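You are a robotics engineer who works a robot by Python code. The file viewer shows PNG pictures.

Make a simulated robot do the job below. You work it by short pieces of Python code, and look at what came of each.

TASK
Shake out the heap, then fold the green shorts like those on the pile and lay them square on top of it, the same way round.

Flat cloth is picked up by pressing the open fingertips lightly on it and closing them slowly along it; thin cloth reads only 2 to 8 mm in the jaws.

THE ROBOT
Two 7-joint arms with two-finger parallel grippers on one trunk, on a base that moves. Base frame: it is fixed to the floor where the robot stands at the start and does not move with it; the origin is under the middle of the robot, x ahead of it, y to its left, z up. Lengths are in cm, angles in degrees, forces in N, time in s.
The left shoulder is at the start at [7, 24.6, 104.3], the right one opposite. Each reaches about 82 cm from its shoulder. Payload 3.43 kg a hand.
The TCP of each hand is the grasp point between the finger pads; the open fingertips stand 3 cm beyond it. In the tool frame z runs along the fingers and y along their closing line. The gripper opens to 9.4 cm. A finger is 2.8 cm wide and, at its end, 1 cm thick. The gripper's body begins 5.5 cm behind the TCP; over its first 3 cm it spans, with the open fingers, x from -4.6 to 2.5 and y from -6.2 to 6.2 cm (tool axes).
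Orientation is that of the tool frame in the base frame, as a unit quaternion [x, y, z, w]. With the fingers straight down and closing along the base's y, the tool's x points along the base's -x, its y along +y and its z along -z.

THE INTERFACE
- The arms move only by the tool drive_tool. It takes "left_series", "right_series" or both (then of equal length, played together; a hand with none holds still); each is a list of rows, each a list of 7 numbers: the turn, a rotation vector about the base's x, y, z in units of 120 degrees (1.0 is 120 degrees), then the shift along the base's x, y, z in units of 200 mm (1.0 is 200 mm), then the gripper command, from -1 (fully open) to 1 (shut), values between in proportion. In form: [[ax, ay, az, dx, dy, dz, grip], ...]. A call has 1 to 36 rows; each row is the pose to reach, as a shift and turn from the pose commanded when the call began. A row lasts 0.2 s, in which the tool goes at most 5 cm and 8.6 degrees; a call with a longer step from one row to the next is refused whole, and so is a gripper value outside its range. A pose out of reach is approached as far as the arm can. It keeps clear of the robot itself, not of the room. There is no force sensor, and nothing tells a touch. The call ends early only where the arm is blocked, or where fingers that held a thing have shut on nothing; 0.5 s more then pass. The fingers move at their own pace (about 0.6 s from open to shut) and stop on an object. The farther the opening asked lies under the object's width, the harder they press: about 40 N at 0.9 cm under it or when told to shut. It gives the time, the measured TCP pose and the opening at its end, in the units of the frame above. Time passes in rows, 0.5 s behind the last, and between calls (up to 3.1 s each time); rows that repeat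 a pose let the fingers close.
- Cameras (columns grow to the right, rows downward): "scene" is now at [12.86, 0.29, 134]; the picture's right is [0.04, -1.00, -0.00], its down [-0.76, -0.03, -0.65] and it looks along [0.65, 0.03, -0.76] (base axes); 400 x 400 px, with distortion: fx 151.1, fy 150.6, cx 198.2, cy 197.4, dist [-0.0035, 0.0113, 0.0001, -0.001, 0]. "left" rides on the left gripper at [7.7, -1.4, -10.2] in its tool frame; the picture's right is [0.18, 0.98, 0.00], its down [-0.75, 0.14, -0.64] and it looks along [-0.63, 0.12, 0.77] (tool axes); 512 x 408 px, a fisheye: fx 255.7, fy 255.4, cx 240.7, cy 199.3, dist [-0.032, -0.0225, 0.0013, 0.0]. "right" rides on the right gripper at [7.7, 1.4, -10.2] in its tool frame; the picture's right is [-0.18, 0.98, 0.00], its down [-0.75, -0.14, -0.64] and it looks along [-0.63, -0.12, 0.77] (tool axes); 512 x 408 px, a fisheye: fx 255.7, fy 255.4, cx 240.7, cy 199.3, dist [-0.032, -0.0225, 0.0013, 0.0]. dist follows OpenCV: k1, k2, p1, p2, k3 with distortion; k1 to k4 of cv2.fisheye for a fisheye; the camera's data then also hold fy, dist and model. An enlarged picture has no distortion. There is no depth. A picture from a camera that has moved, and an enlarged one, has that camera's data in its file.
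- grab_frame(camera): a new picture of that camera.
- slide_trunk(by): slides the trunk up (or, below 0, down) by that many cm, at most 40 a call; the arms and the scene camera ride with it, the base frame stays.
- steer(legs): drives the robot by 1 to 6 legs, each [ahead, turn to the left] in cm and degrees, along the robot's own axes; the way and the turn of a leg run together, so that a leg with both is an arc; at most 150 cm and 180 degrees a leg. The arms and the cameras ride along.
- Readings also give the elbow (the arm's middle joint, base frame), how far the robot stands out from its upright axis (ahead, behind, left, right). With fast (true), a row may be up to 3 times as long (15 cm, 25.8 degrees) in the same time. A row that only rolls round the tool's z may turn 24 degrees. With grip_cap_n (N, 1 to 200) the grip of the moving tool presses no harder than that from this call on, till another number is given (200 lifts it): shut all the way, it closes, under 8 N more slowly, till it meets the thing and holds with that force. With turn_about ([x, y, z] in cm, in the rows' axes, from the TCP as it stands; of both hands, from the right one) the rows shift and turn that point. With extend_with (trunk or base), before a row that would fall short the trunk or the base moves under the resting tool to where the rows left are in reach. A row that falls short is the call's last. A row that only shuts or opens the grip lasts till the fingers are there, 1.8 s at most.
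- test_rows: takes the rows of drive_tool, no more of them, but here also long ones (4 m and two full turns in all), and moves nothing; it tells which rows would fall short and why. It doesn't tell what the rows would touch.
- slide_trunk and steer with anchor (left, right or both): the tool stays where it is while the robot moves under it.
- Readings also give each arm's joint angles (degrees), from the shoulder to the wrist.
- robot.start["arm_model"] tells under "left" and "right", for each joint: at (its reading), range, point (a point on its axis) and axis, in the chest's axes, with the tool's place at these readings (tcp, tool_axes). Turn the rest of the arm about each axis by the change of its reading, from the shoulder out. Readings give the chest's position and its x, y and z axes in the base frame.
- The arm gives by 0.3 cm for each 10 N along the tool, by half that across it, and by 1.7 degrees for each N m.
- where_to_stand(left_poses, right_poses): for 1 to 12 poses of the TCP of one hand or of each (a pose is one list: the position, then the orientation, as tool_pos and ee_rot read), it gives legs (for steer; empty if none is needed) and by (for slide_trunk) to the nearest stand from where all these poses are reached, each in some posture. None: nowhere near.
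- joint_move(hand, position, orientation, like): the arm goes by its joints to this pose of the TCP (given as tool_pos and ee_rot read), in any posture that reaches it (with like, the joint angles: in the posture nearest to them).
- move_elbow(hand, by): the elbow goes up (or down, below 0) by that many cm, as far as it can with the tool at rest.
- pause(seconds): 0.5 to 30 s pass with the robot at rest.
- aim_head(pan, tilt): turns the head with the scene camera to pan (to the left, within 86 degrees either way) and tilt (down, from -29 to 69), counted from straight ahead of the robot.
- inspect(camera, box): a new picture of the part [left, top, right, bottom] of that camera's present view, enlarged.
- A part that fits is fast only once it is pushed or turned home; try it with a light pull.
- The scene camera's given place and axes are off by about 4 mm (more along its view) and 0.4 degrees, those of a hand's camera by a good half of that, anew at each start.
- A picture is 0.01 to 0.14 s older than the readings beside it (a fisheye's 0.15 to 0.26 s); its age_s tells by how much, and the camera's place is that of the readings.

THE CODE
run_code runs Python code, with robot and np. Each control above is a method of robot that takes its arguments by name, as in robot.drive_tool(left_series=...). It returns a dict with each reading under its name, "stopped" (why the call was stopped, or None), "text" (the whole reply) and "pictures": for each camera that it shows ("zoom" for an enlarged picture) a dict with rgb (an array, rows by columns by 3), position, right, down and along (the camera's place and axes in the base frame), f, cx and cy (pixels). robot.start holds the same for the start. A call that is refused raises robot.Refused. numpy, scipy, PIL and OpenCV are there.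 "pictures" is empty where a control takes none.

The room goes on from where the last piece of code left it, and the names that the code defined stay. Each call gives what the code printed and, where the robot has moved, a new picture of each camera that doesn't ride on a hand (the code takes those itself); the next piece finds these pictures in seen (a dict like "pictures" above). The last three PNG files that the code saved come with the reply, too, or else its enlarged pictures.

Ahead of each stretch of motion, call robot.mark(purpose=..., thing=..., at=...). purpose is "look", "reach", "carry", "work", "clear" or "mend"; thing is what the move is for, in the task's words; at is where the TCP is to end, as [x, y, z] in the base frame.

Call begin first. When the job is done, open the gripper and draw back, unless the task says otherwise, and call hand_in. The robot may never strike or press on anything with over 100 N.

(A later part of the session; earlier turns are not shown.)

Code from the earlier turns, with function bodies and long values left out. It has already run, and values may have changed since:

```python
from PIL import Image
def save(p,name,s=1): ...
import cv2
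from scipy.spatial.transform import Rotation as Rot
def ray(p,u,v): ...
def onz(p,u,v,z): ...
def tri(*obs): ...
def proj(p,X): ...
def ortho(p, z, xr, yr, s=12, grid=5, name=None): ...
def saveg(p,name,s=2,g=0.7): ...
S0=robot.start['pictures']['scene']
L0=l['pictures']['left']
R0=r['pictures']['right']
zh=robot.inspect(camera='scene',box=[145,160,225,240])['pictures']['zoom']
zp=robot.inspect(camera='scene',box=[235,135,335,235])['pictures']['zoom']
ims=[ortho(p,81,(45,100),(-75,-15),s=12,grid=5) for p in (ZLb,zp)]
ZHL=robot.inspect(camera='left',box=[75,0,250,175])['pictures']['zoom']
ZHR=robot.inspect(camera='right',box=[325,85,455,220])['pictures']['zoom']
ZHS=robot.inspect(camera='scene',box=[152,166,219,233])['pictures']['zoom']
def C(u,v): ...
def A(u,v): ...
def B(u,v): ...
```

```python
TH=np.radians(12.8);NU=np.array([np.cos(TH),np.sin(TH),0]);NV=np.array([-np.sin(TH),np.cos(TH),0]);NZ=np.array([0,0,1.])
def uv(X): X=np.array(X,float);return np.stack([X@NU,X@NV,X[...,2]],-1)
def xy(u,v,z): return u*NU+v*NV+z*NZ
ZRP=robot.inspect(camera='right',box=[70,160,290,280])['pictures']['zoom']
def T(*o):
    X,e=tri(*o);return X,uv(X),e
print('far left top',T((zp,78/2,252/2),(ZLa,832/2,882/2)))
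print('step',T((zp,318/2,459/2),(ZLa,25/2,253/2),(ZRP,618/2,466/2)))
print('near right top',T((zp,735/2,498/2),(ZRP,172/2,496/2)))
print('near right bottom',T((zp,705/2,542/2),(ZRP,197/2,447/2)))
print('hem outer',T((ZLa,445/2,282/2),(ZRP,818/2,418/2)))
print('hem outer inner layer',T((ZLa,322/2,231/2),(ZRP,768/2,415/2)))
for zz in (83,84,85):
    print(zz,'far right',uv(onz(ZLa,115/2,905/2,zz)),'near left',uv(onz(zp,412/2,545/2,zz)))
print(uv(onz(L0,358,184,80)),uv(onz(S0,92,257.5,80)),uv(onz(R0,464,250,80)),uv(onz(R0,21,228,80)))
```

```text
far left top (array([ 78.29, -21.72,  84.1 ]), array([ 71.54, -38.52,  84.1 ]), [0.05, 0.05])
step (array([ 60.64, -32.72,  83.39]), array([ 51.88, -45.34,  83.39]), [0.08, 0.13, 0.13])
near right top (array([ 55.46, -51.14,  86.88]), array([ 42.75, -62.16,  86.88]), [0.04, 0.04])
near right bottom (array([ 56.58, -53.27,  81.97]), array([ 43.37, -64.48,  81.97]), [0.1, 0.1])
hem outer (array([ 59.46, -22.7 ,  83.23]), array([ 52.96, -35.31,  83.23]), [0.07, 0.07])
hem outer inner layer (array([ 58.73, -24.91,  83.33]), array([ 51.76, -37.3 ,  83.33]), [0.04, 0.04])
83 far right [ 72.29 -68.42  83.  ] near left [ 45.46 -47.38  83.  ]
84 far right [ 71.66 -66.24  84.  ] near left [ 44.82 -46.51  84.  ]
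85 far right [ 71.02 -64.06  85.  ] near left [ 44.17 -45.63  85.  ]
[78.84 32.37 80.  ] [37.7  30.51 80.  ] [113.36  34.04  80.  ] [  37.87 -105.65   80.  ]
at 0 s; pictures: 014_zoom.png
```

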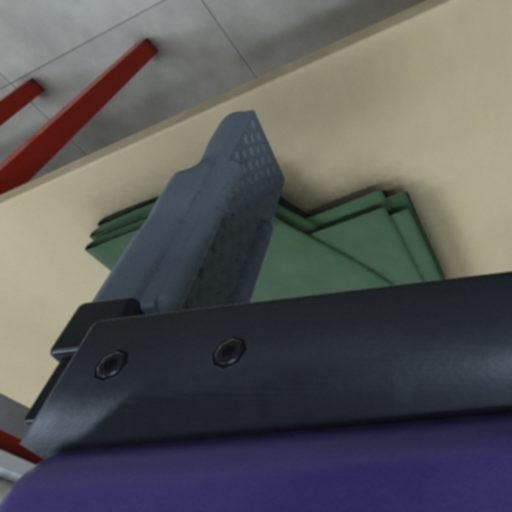

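```python
from scipy.spatial.transform import Slerp
from scipy.interpolate import CubicSpline, PchipInterpolator
ST=dict(robot.start); GR={'left':-1.,'right':-1.}
def upd(r):
    for k,v in r.items():
        if k not in('pictures','text'): ST[k]=v
    return r
def pose(h): return np.array(ST[h+'_tool_pos'],float),Rot.from_quat(ST[h+'_ee_rot'])
def unit(a): a=np.array(a,float);return a/np.linalg.norm(a)
def D(u,v,z): return unit(xy(u,v,z))
def ori(z,y):
    z=unit(z);y=np.array(y,float);y=unit(y-z*(y@z));return Rot.from_matrix(np.stack([np.cross(y,z),y,z],1))
def g_of(cm): return float(np.clip(1-2*cm/9.4,-1,1))
def curve(h,wps,N=400):
    p0,R0_=pose(h);P=[p0]+[np.array(w[0],float) for w in wps];Rs=[R0_];G=[GR[h]]
    for w in wps:
        Rs.append(w[1] if w[1] is not None else Rs[-1]);G.append(w[2] if len(w)>2 and w[2] is not None else G[-1])
    d=[max(np.linalg.norm(P[i+1]-P[i])/5,np.degrees((Rs[i+1]*Rs[i].inv()).magnitude())/8.6,1e-3) for i in range(len(wps))]
    s=np.r_[0,np.cumsum(d)];L=s[-1];s=s/L
    fp=PchipInterpolator(s,np.array(P));fr=Slerp(s,Rot.concatenate(Rs))
    return L,(lambda t:(fp(t),fr(np.clip(t,0,1)),np.interp(t,s,G)))
def ease(n):
    t=np.arange(1,n+1);w=np.minimum(1,np.minimum(t,n+1-t)/2.5);return np.cumsum(w)/w.sum()
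def torows(h,P,Rs,G):
    p0,R0_=pose(h)
    return [list(map(float,np.r_[np.degrees((Rs[i]*R0_.inv()).as_rotvec())/120,(P[i]-p0)/20,np.clip(G[i],-1,1)])) for i in range(len(P))]
def stepsize(rows):
    a=np.array([[0]*7]+rows);dp=np.linalg.norm(np.diff(a[:,3:6],axis=0),axis=1).max()*20
    R_=Rot.from_rotvec(np.radians(a[:,:3]*120));dr=np.degrees((R_[1:]*R_[:-1].inv()).magnitude()).max();return max(dp/5,dr/8.6)
def plan(speed=0.9,n=None,**hands):
    cs={h:curve(h,w) for h,w in hands.items()}
    n=n or max(1,int(max(c[0] for c in cs.values())/speed))
    while True:
        t=ease(n);out={h+'_series':torows(h,*c[1](t)) for h,c in cs.items()}
        if max(stepsize(r) for r in out.values())<=min(speed,0.985): return out
        n+=1
def show():
    for h in('left','right'):
        p,R_=pose(h);M=R_.as_matrix();print(h,'uvz',uv(p),'z',uv(M[:,2]),'y',uv(M[:,1]),'open',ST[h+'_opening'],'elbow',uv(ST[h+'_elbow']),'q',ST[h+'_joint angles'])
    print('t',ST['clock'],'base',ST['robot x, y, heading'],'chest',ST['chest position'],'stopped',ST['stopped'])
def drive(rows,**kw):
    r=upd(robot.drive_tool(**rows,**kw))
    for k,v in rows.items(): GR[k.split('_')[0]]=v[-1][6]
    if r['stopped']: print('STOP',r['text'])
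    return r
def go(speed=0.9,n=None,kw={},**hands): return drive(plan(speed,n,**hands),**kw)
def test(speed=0.9,**hands):
    r=robot.test_rows(**plan(speed,**hands));print(r['text'][:1200])
def mark(p,t,at): robot.mark(purpose=p,thing=t,at=[float(a) for a in at])
def pic(c): return robot.grab_frame(camera=c)['pictures'][c]
def zoom(c,box): return robot.inspect(camera=c,box=[int(b) for b in box])['pictures']['zoom']
a=zoom('left',[140,0,340,60]);saveg(a,'a.png')
b=zoom('right',[140,0,380,60]);saveg(b,'b.png')
c=zoom('scene',[265,170,330,215]);saveg(c,'c.png',s=3,g=0.6)
test(right=[([46,6,95],ori([0,0,-1],NV),-1)])
```

```text
every row is in reach
at 0 s; pictures: scene, a.png, b.png, c.png
```

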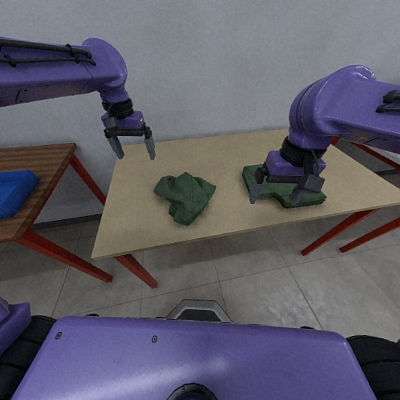

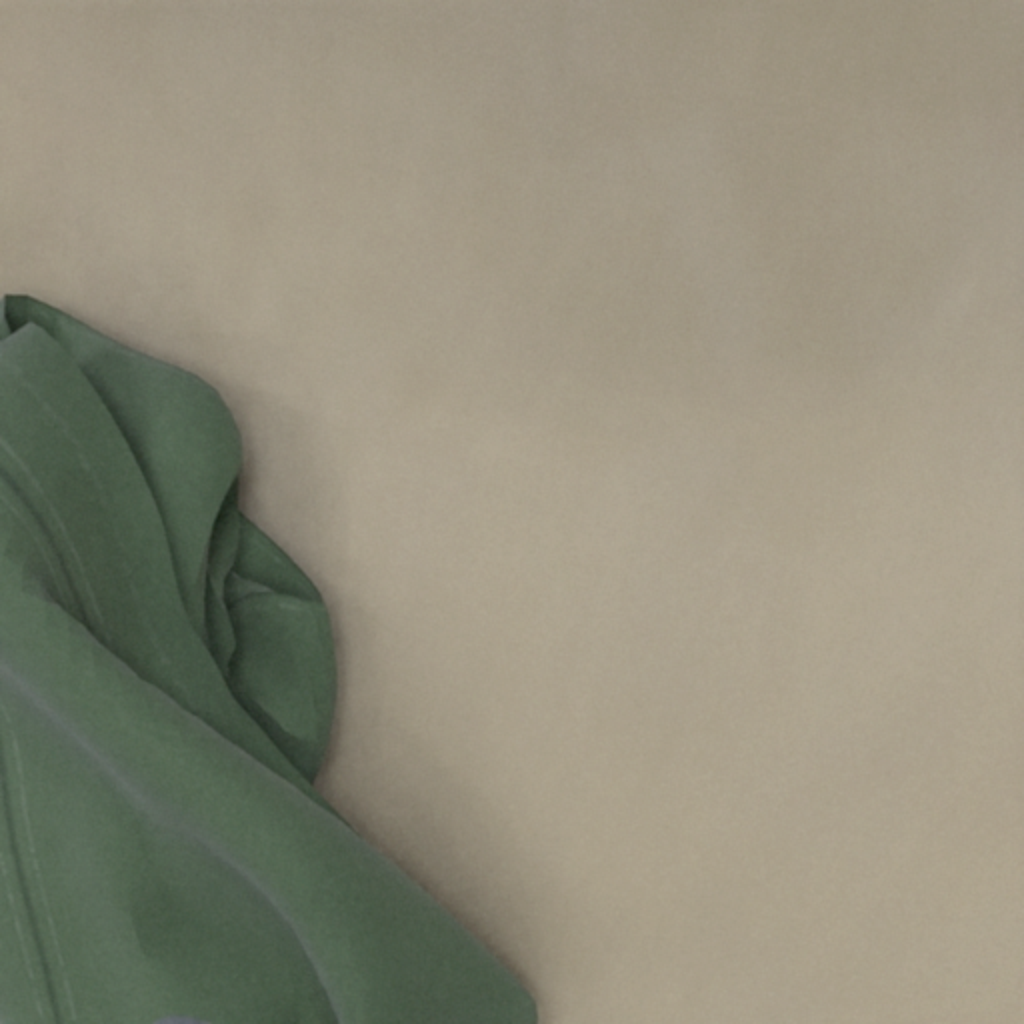

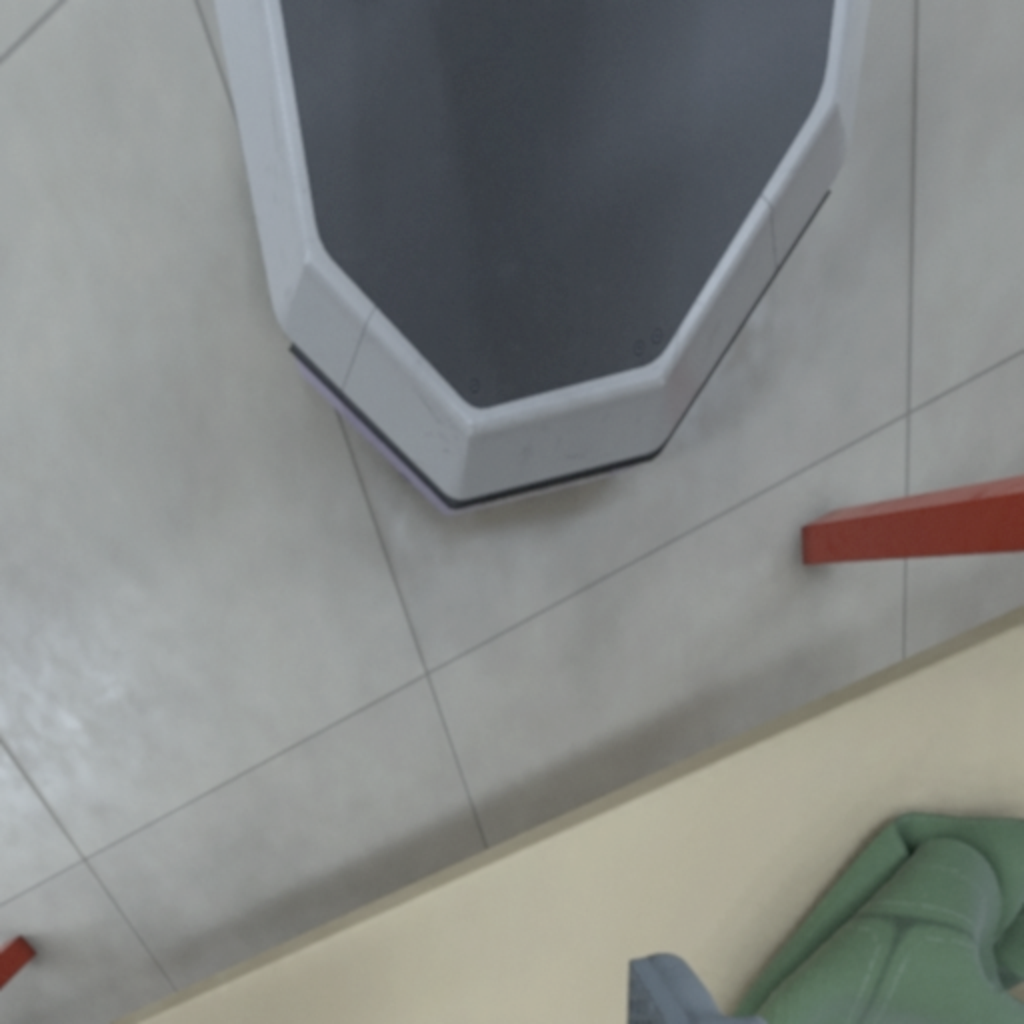

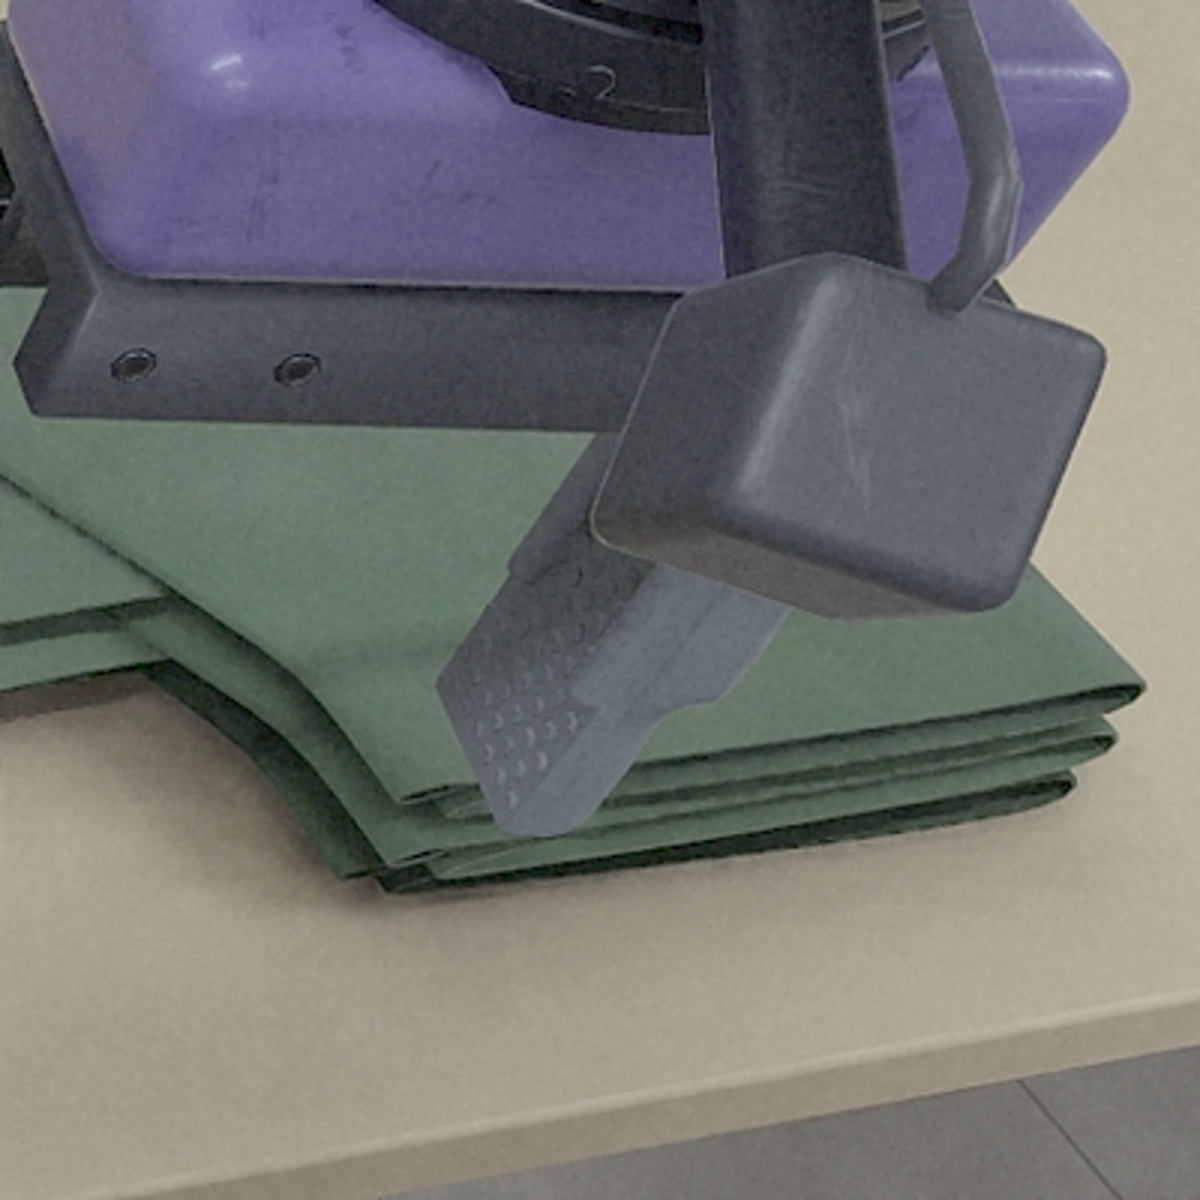

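```python
mark('reach','heap (green shorts)',[46.3,6,85.5])
upd(robot.steer(legs=[[8,12.7]]));show()
Rg=ori([0,0,-1],[-0.15,1,0])
go(right=[([46.5,4,101],Rg,-1),([46.3,6,95],Rg,-1)]);show()
R1=pic('right');saveg(R1,'r.png')
S1=pic('scene')
ZP1=zoom('scene',[250,140,380,250]);saveg(ZP1,'a.png',s=3)
ortho(ZP1,84,(45,95),(-65,-15),s=18,name='o.png');
print(proj(R1,[[46.62,4.07,85.36],[44.02,6.07,82.69]])*2)
```

```text
left uvz [ 62.06  20.76 108.42] z [-0. -0. -1.] y [ 0.  1. -0.] open 9.41 elbow [ 29.68  29.97 128.7 ] q [154.6, 14.9, 22.3, 77.7, 8.6, -100.3, 48.7]
right uvz [ 46.4  -19.24 107.08] z [ 0.  0. -1.] y [0. 1. 0.] open 9.41 elbow [ 26.17 -45.94 121.8 ] q [151.0, 49.5, 60.9, 115.1, -10.4, -115.1, 95.2]
t 1.6 base [7.64, 0.73, 12.4] chest [8.09, 0.94, 104.32] stopped None
left uvz [ 61.96  20.72 108.5 ] z [ 0.  0. -1.] y [0. 1. 0.] open 9.41 elbow [ 29.68  29.97 128.7 ] q [154.6, 14.9, 22.3, 77.7, 8.6, -100.3, 48.7]
right uvz [46.4  -4.47 95.01] z [-0. -0. -1.] y [ 0.07  1.   -0.  ] open 9.41 elbow [ 35.27 -34.78 123.  ] q [135.3, 23.7, 63.5, 113.9, -28.2, -85.0, 102.7]
t 3.5 base [7.65, 0.73, 12.4] chest [8.01, 0.88, 104.29] stopped None
[[439.2  246.75]
 [485.02 170.67]]
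at 3 s; pictures: scene, r.png, a.png, o.png
```

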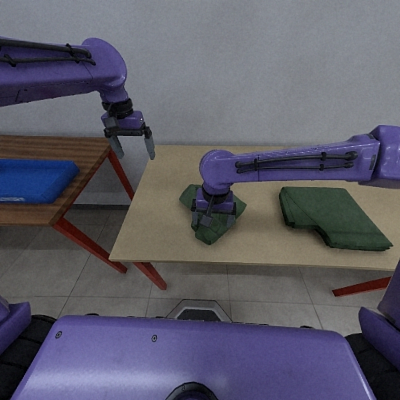

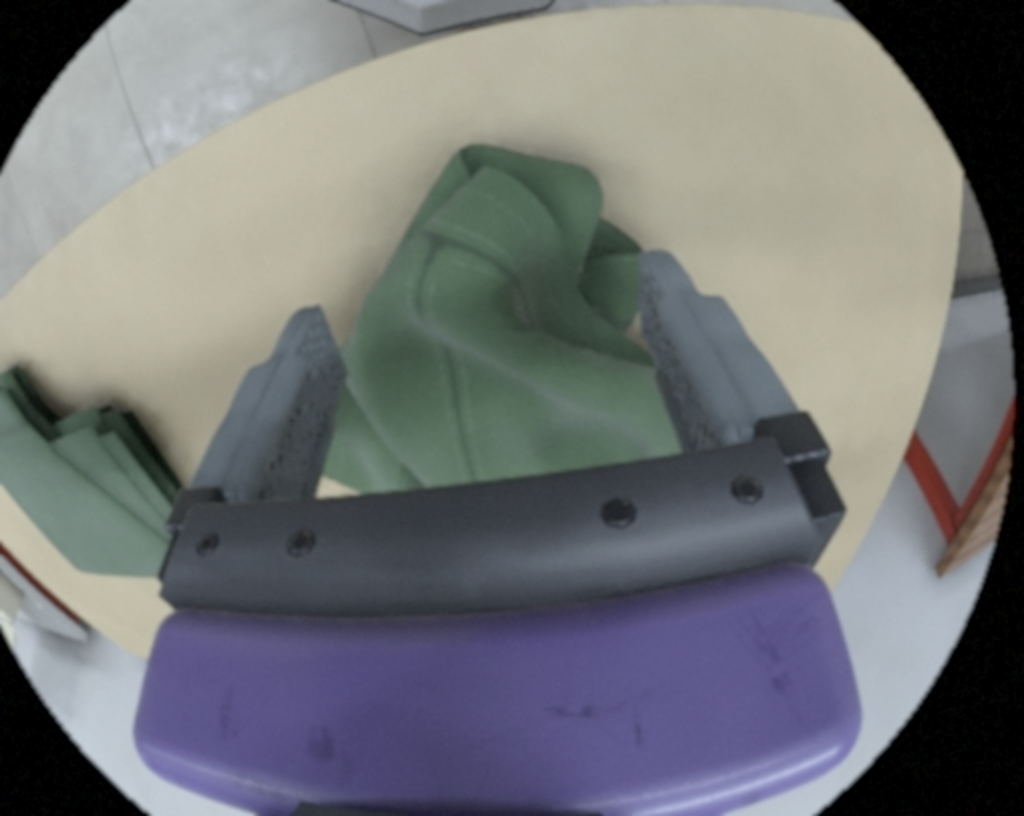

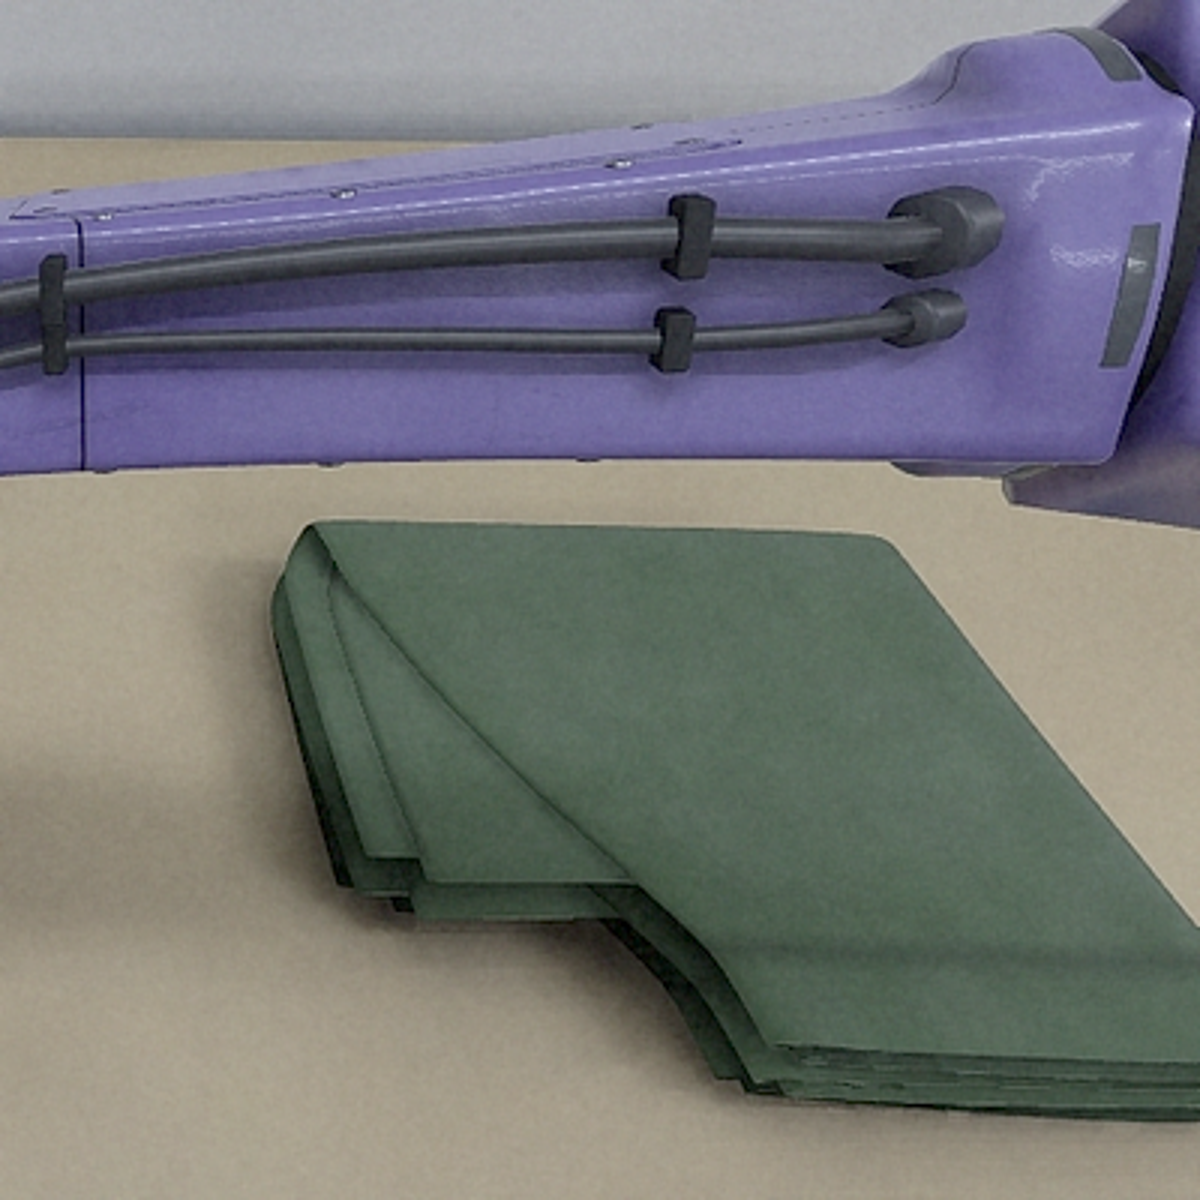

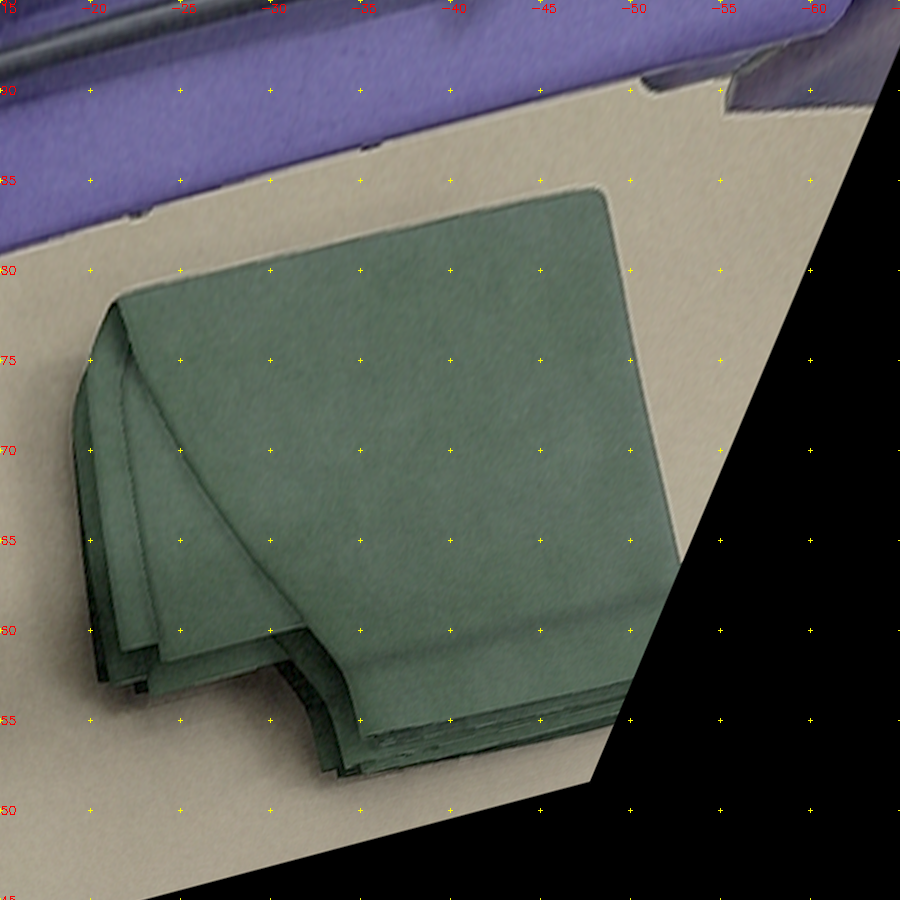

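```python
ZP2=zoom('scene',[270,160,400,270])
def orthoT(p,z,ur,vr,s=12,grid=5,name=None,g=0.7):
    us=np.arange(ur[1],ur[0],-1/s);vs=np.arange(vr[1],vr[0],-1/s)
    U,V=np.meshgrid(us,vs,indexing='ij')
    X=U.reshape(-1,1)*NU+V.reshape(-1,1)*NV+z*NZ
    m=proj(p,X).astype(np.float32).reshape(U.shape+(2,))
    im=cv2.remap(np.ascontiguousarray(p['rgb']),m[...,0],m[...,1],cv2.INTER_CUBIC)
    im=np.clip(255*(im/255.)**g,0,255).astype(np.uint8)
    if grid:
        for x in range(int(np.ceil(ur[0]/grid))*grid,int(ur[1])+1,grid):
            r=int(round((ur[1]-x)*s));cv2.putText(im,str(x),(0,r+4),0,0.45,(255,0,0),1)
            for y in range(int(np.ceil(vr[0]/grid))*grid,int(vr[1])+1,grid):
                c=int(round((vr[1]-y)*s));cv2.drawMarker(im,(c,r),(255,255,0),cv2.MARKER_CROSS,5,1)
        for y in range(int(np.ceil(vr[0]/grid))*grid,int(vr[1])+1,grid):
            c=int(round((vr[1]-y)*s));cv2.putText(im,str(y),(c-10,12),0,0.45,(255,0,0),1)
    if name: Image.fromarray(im).save(name)
    return im
orthoT(ZP2,83.8,(35,80),(-75,-30),s=20,name='o.png')
def grip(h,g,n=1,**kw):
    g0=GR[h];return drive({h+'_series':[[0]*6+[g0+(g-g0)*(i+1)/n] for i in range(n)]},**kw)
go(right=[([45.6,5.8,86.0],Rg,g_of(8))],speed=0.6)
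mark('work','heap (green shorts)',[45.6,5.8,86])
grip('right',1,5);show()
R2=pic('right');saveg(R2,'r.png')
saveg(zoom('left',[0,0,200,200]),'a.png')
```

```text
left uvz [ 61.97  20.73 108.49] z [ 0.  0. -1.] y [0. 1. 0.] open 9.41 elbow [ 29.68  29.97 128.6 ] q [154.6, 14.9, 22.3, 77.7, 8.6, -100.4, 48.7]
right uvz [45.76 -4.46 86.06] z [ 0.    0.01 -1.  ] y [0.07 1.   0.01] open 0.8 elbow [ 37.99 -33.65 120.  ] q [127.5, 20.9, 57.7, 118.4, -44.2, -71.6, 104.5]
t 17.1 base [7.65, 0.73, 12.4] chest [8.02, 0.88, 104.28] stopped None
at 17 s; pictures: scene, o.png, r.png, a.png
```

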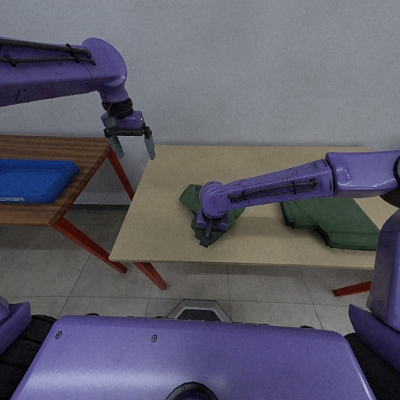

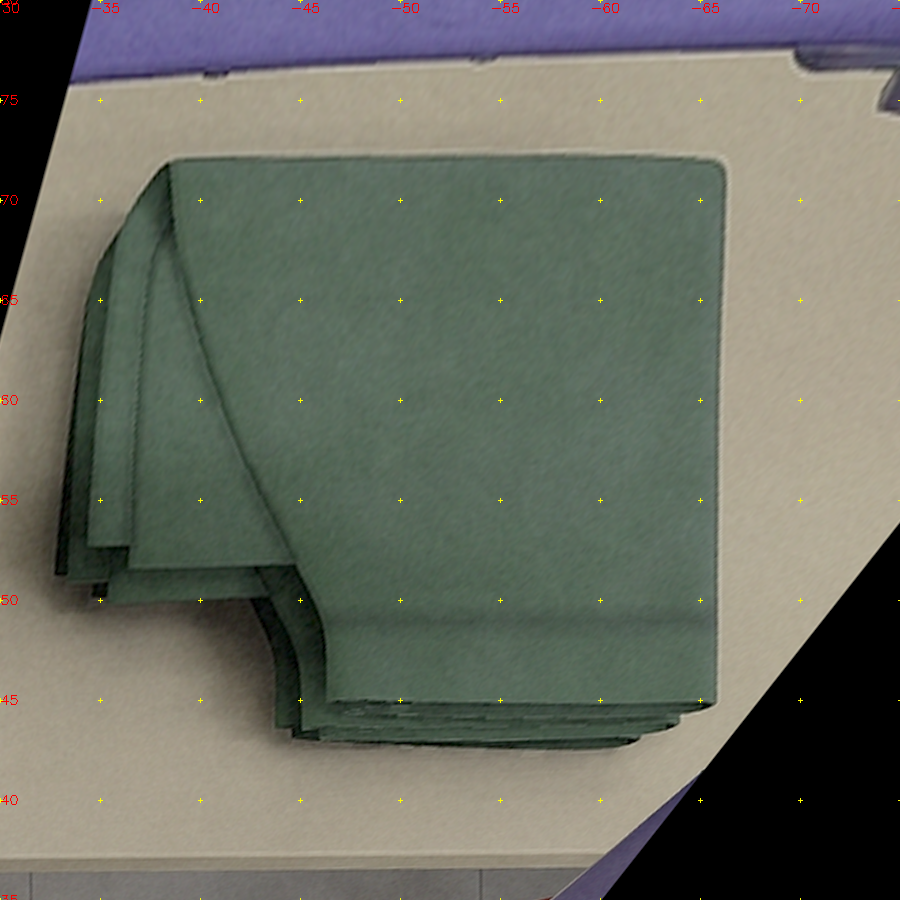

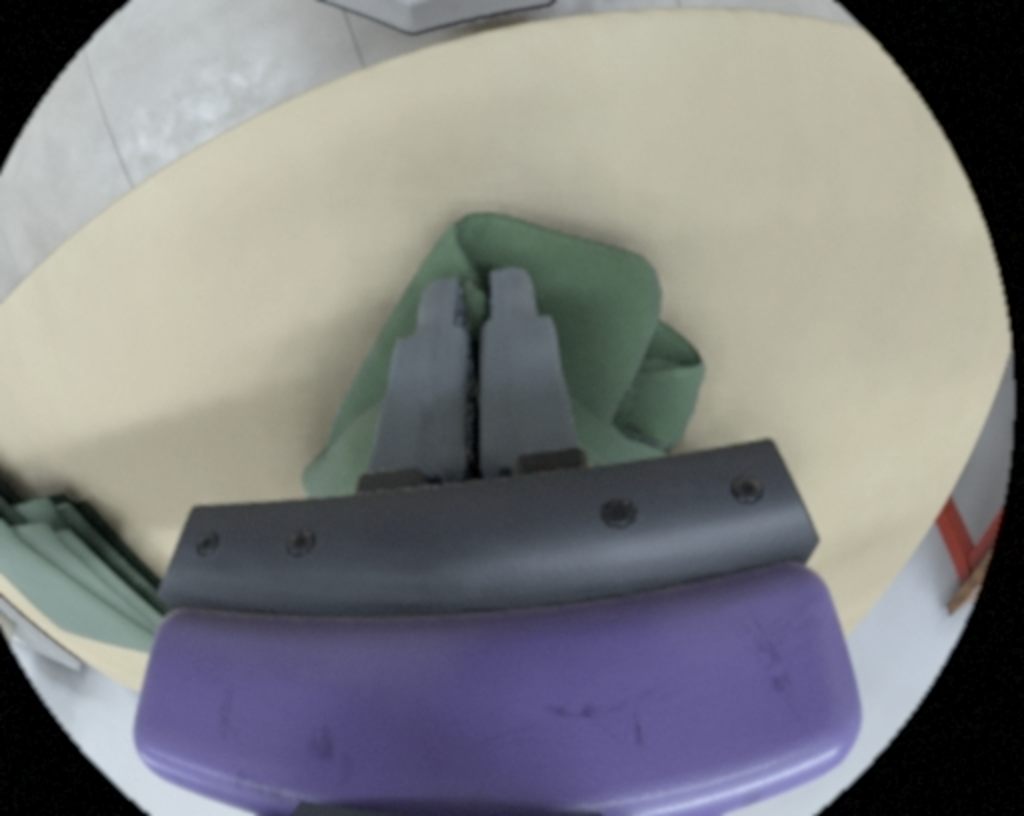

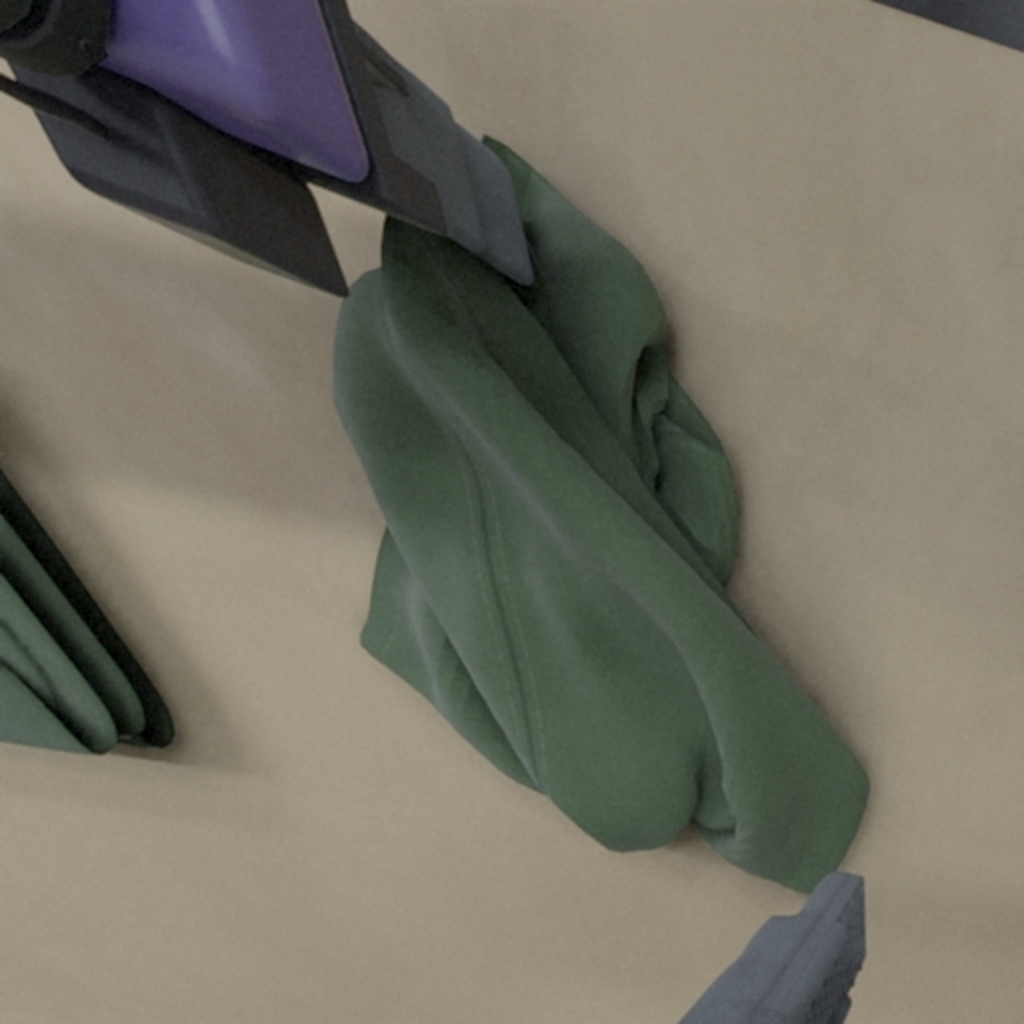

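```python
mark('work','heap (green shorts): lift to shake out',xy(58,-4,140))
R_h=ori(D(0.75,0.35,-0.55),D(-0.42,0.9,0))
test(right=[(xy(49,-4,98),Rg,1),(xy(58,-4,120),R_h,1)])
go(right=[(xy(49,-4,98),Rg,1),(xy(58,-4,120),R_h,1)],speed=0.8);show()
saveg(pic('right'),'r.png');saveg(pic('left'),'l.png')
saveg(zoom('scene',[130,70,290,230]),'a.png',s=3)
```

```text
every row is in reach
left uvz [ 62.    20.73 108.48] z [-0. -0. -1.] y [ 0.  1. -0.] open 9.41 elbow [ 29.68  29.97 128.7 ] q [154.6, 14.9, 22.3, 77.7, 8.6, -100.3, 48.7]
right uvz [ 58.    -3.92 119.93] z [ 0.76  0.35 -0.56] y [-0.41  0.91  0.01] open 0.78 elbow [ 30.74 -40.72 123.5 ] q [141.6, 37.1, 80.1, 108.0, -68.0, -71.3, 74.6]
t 20.5 base [7.65, 0.73, 12.4] chest [8.05, 0.89, 104.31] stopped None
at 21 s; pictures: scene, r.png, l.png, a.png
```

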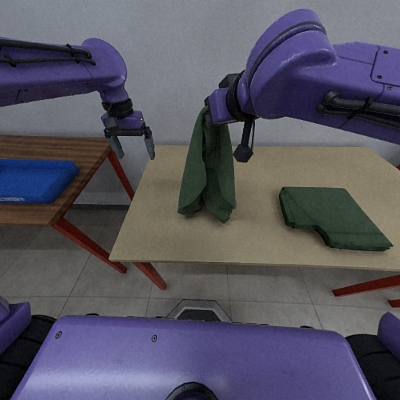

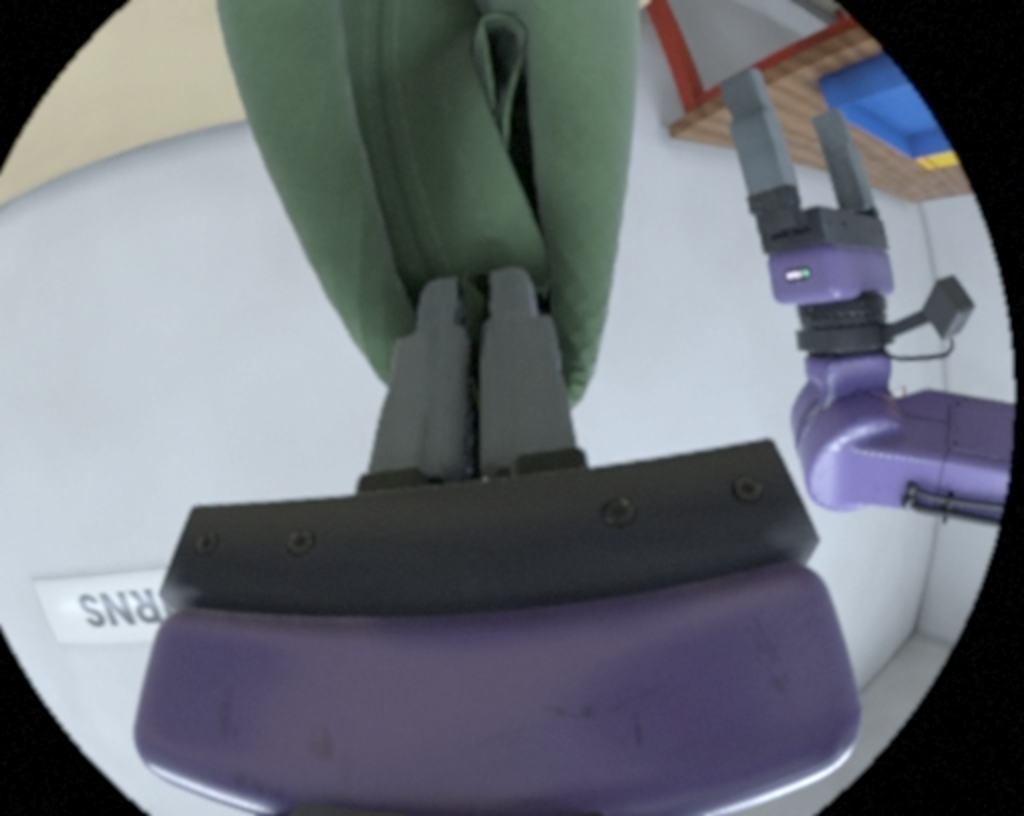

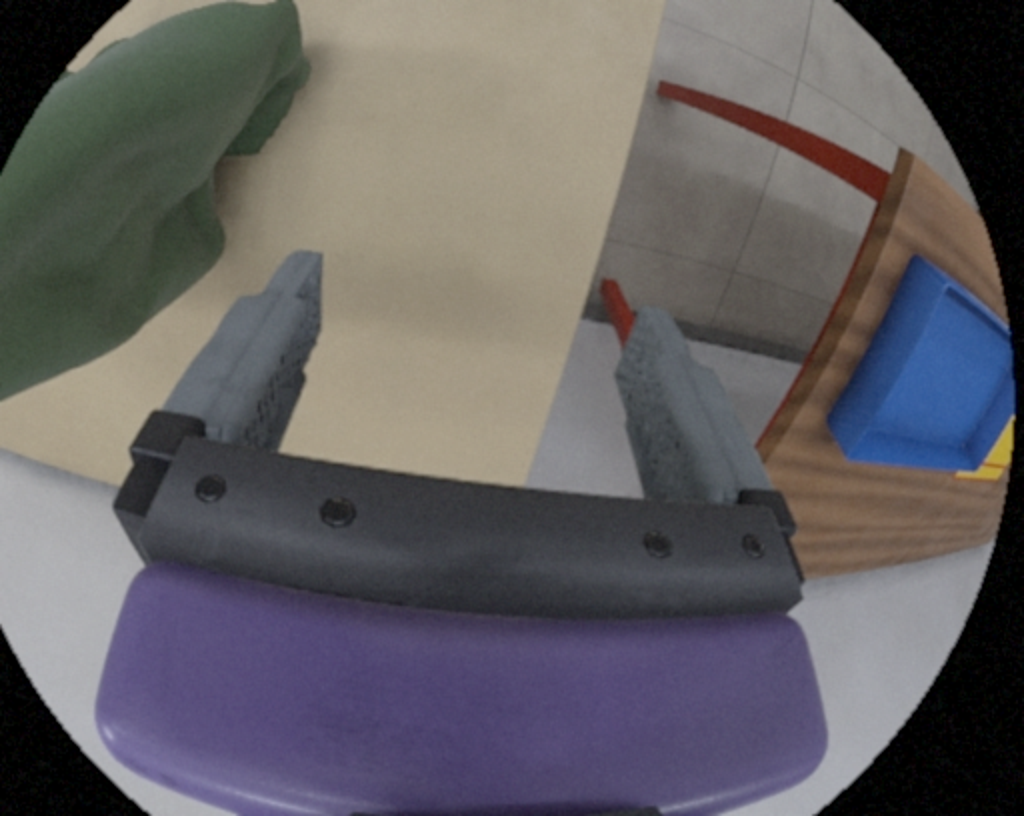

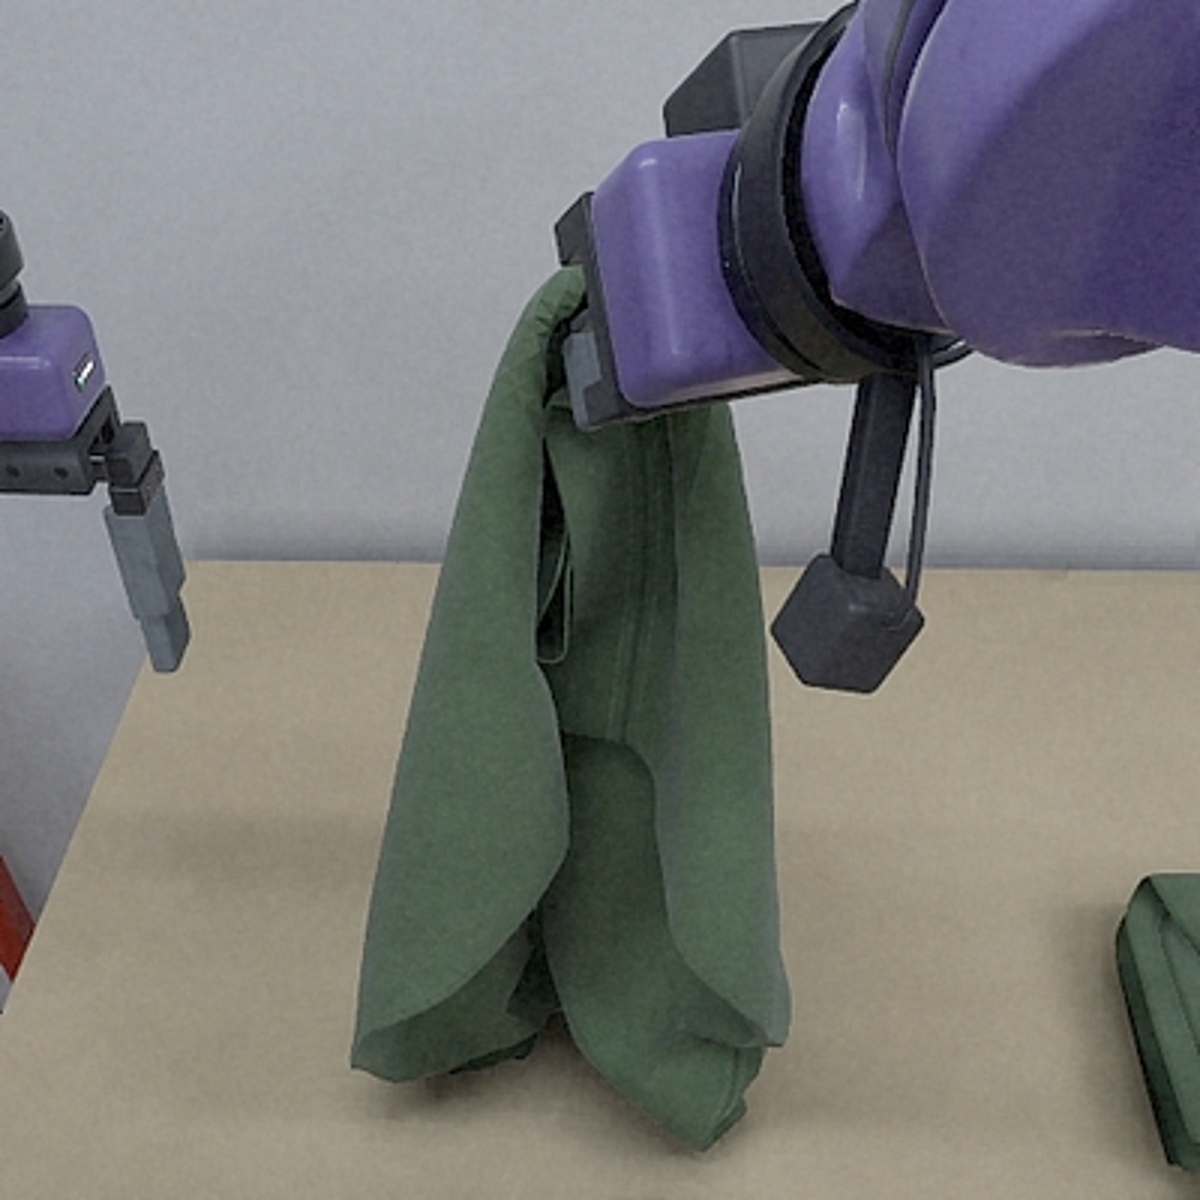

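```python
upd(robot.slide_trunk(by=20));show()
saveg(pic('right'),'r.png');saveg(pic('left'),'l.png')
saveg(zoom('scene',[130,90,290,250]),'a.png',s=3)
```

```text
left uvz [ 62.08  20.72 128.4 ] z [-0.  0. -1.] y [0. 1. 0.] open 9.41 elbow [ 29.77  29.95 148.7 ] q [154.5, 14.9, 22.2, 77.7, 8.6, -100.2, 48.6]
right uvz [ 58.1   -3.96 139.83] z [ 0.76  0.35 -0.55] y [-0.41  0.91  0.  ] open 0.78 elbow [ 30.82 -40.84 143.3 ] q [141.1, 37.2, 80.5, 108.2, -68.7, -71.5, 74.9]
t 27.6 base [7.65, 0.73, 12.4] chest [8.1, 0.9, 124.33] stopped None
at 28 s; pictures: scene, r.png, l.png, a.png
```

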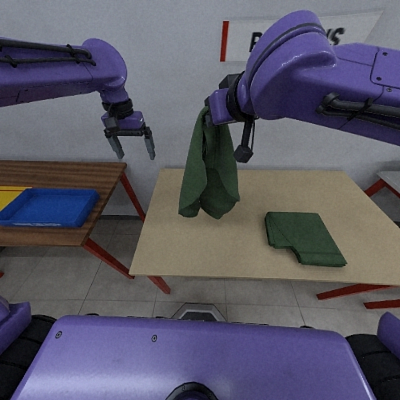

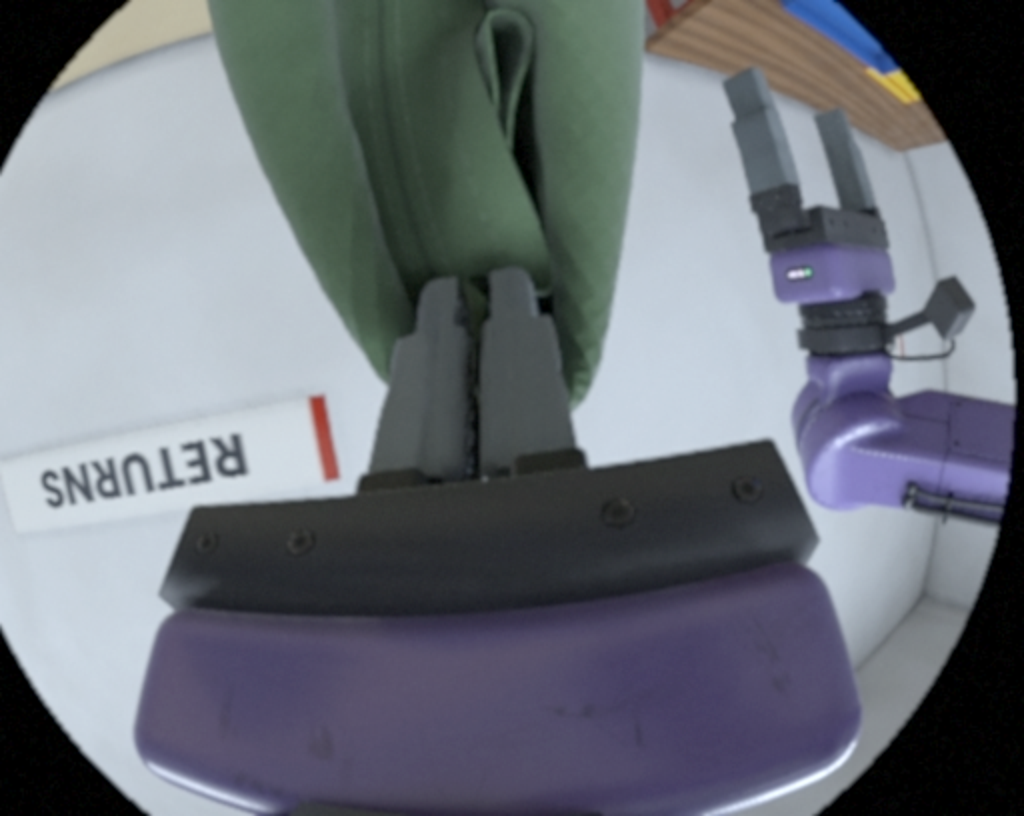

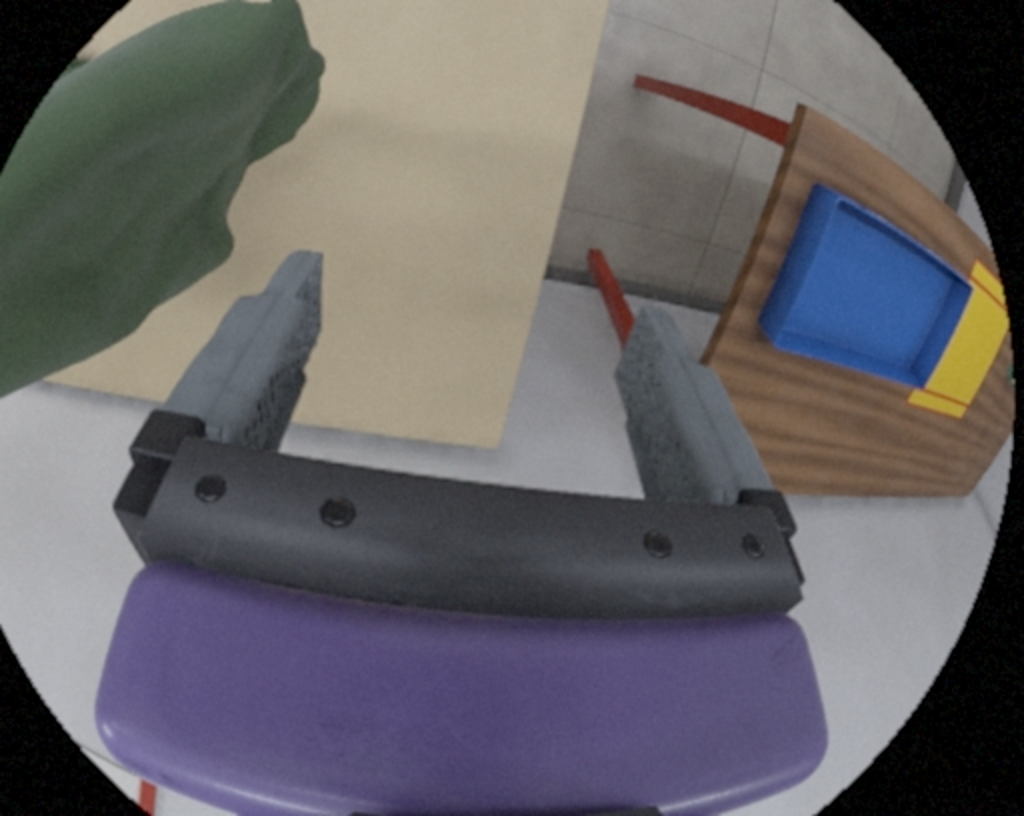

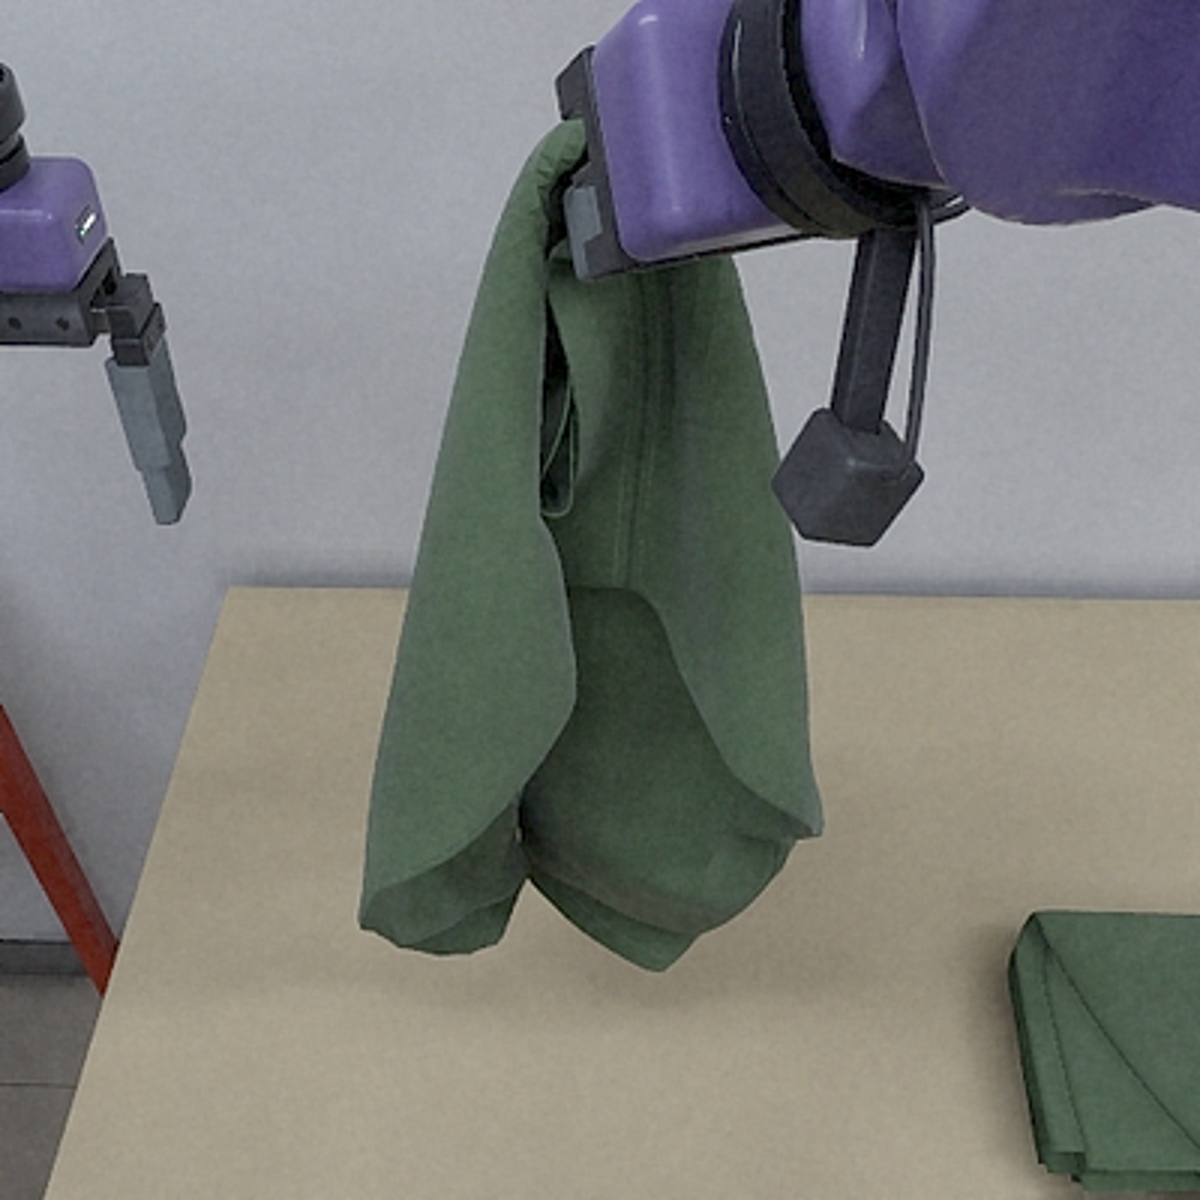

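```python
a=zoom('right',[130,0,380,130]);saveg(a,'a.png')
b=zoom('left',[0,0,180,230]);saveg(b,'b.png',g=0.55)
c=zoom('scene',[178,100,248,170]);saveg(c,'c.png',s=3,g=0.55)
Za,Zb,Zc=a,b,c
```

```text
at 31 s; pictures: a.png, b.png, c.png
```

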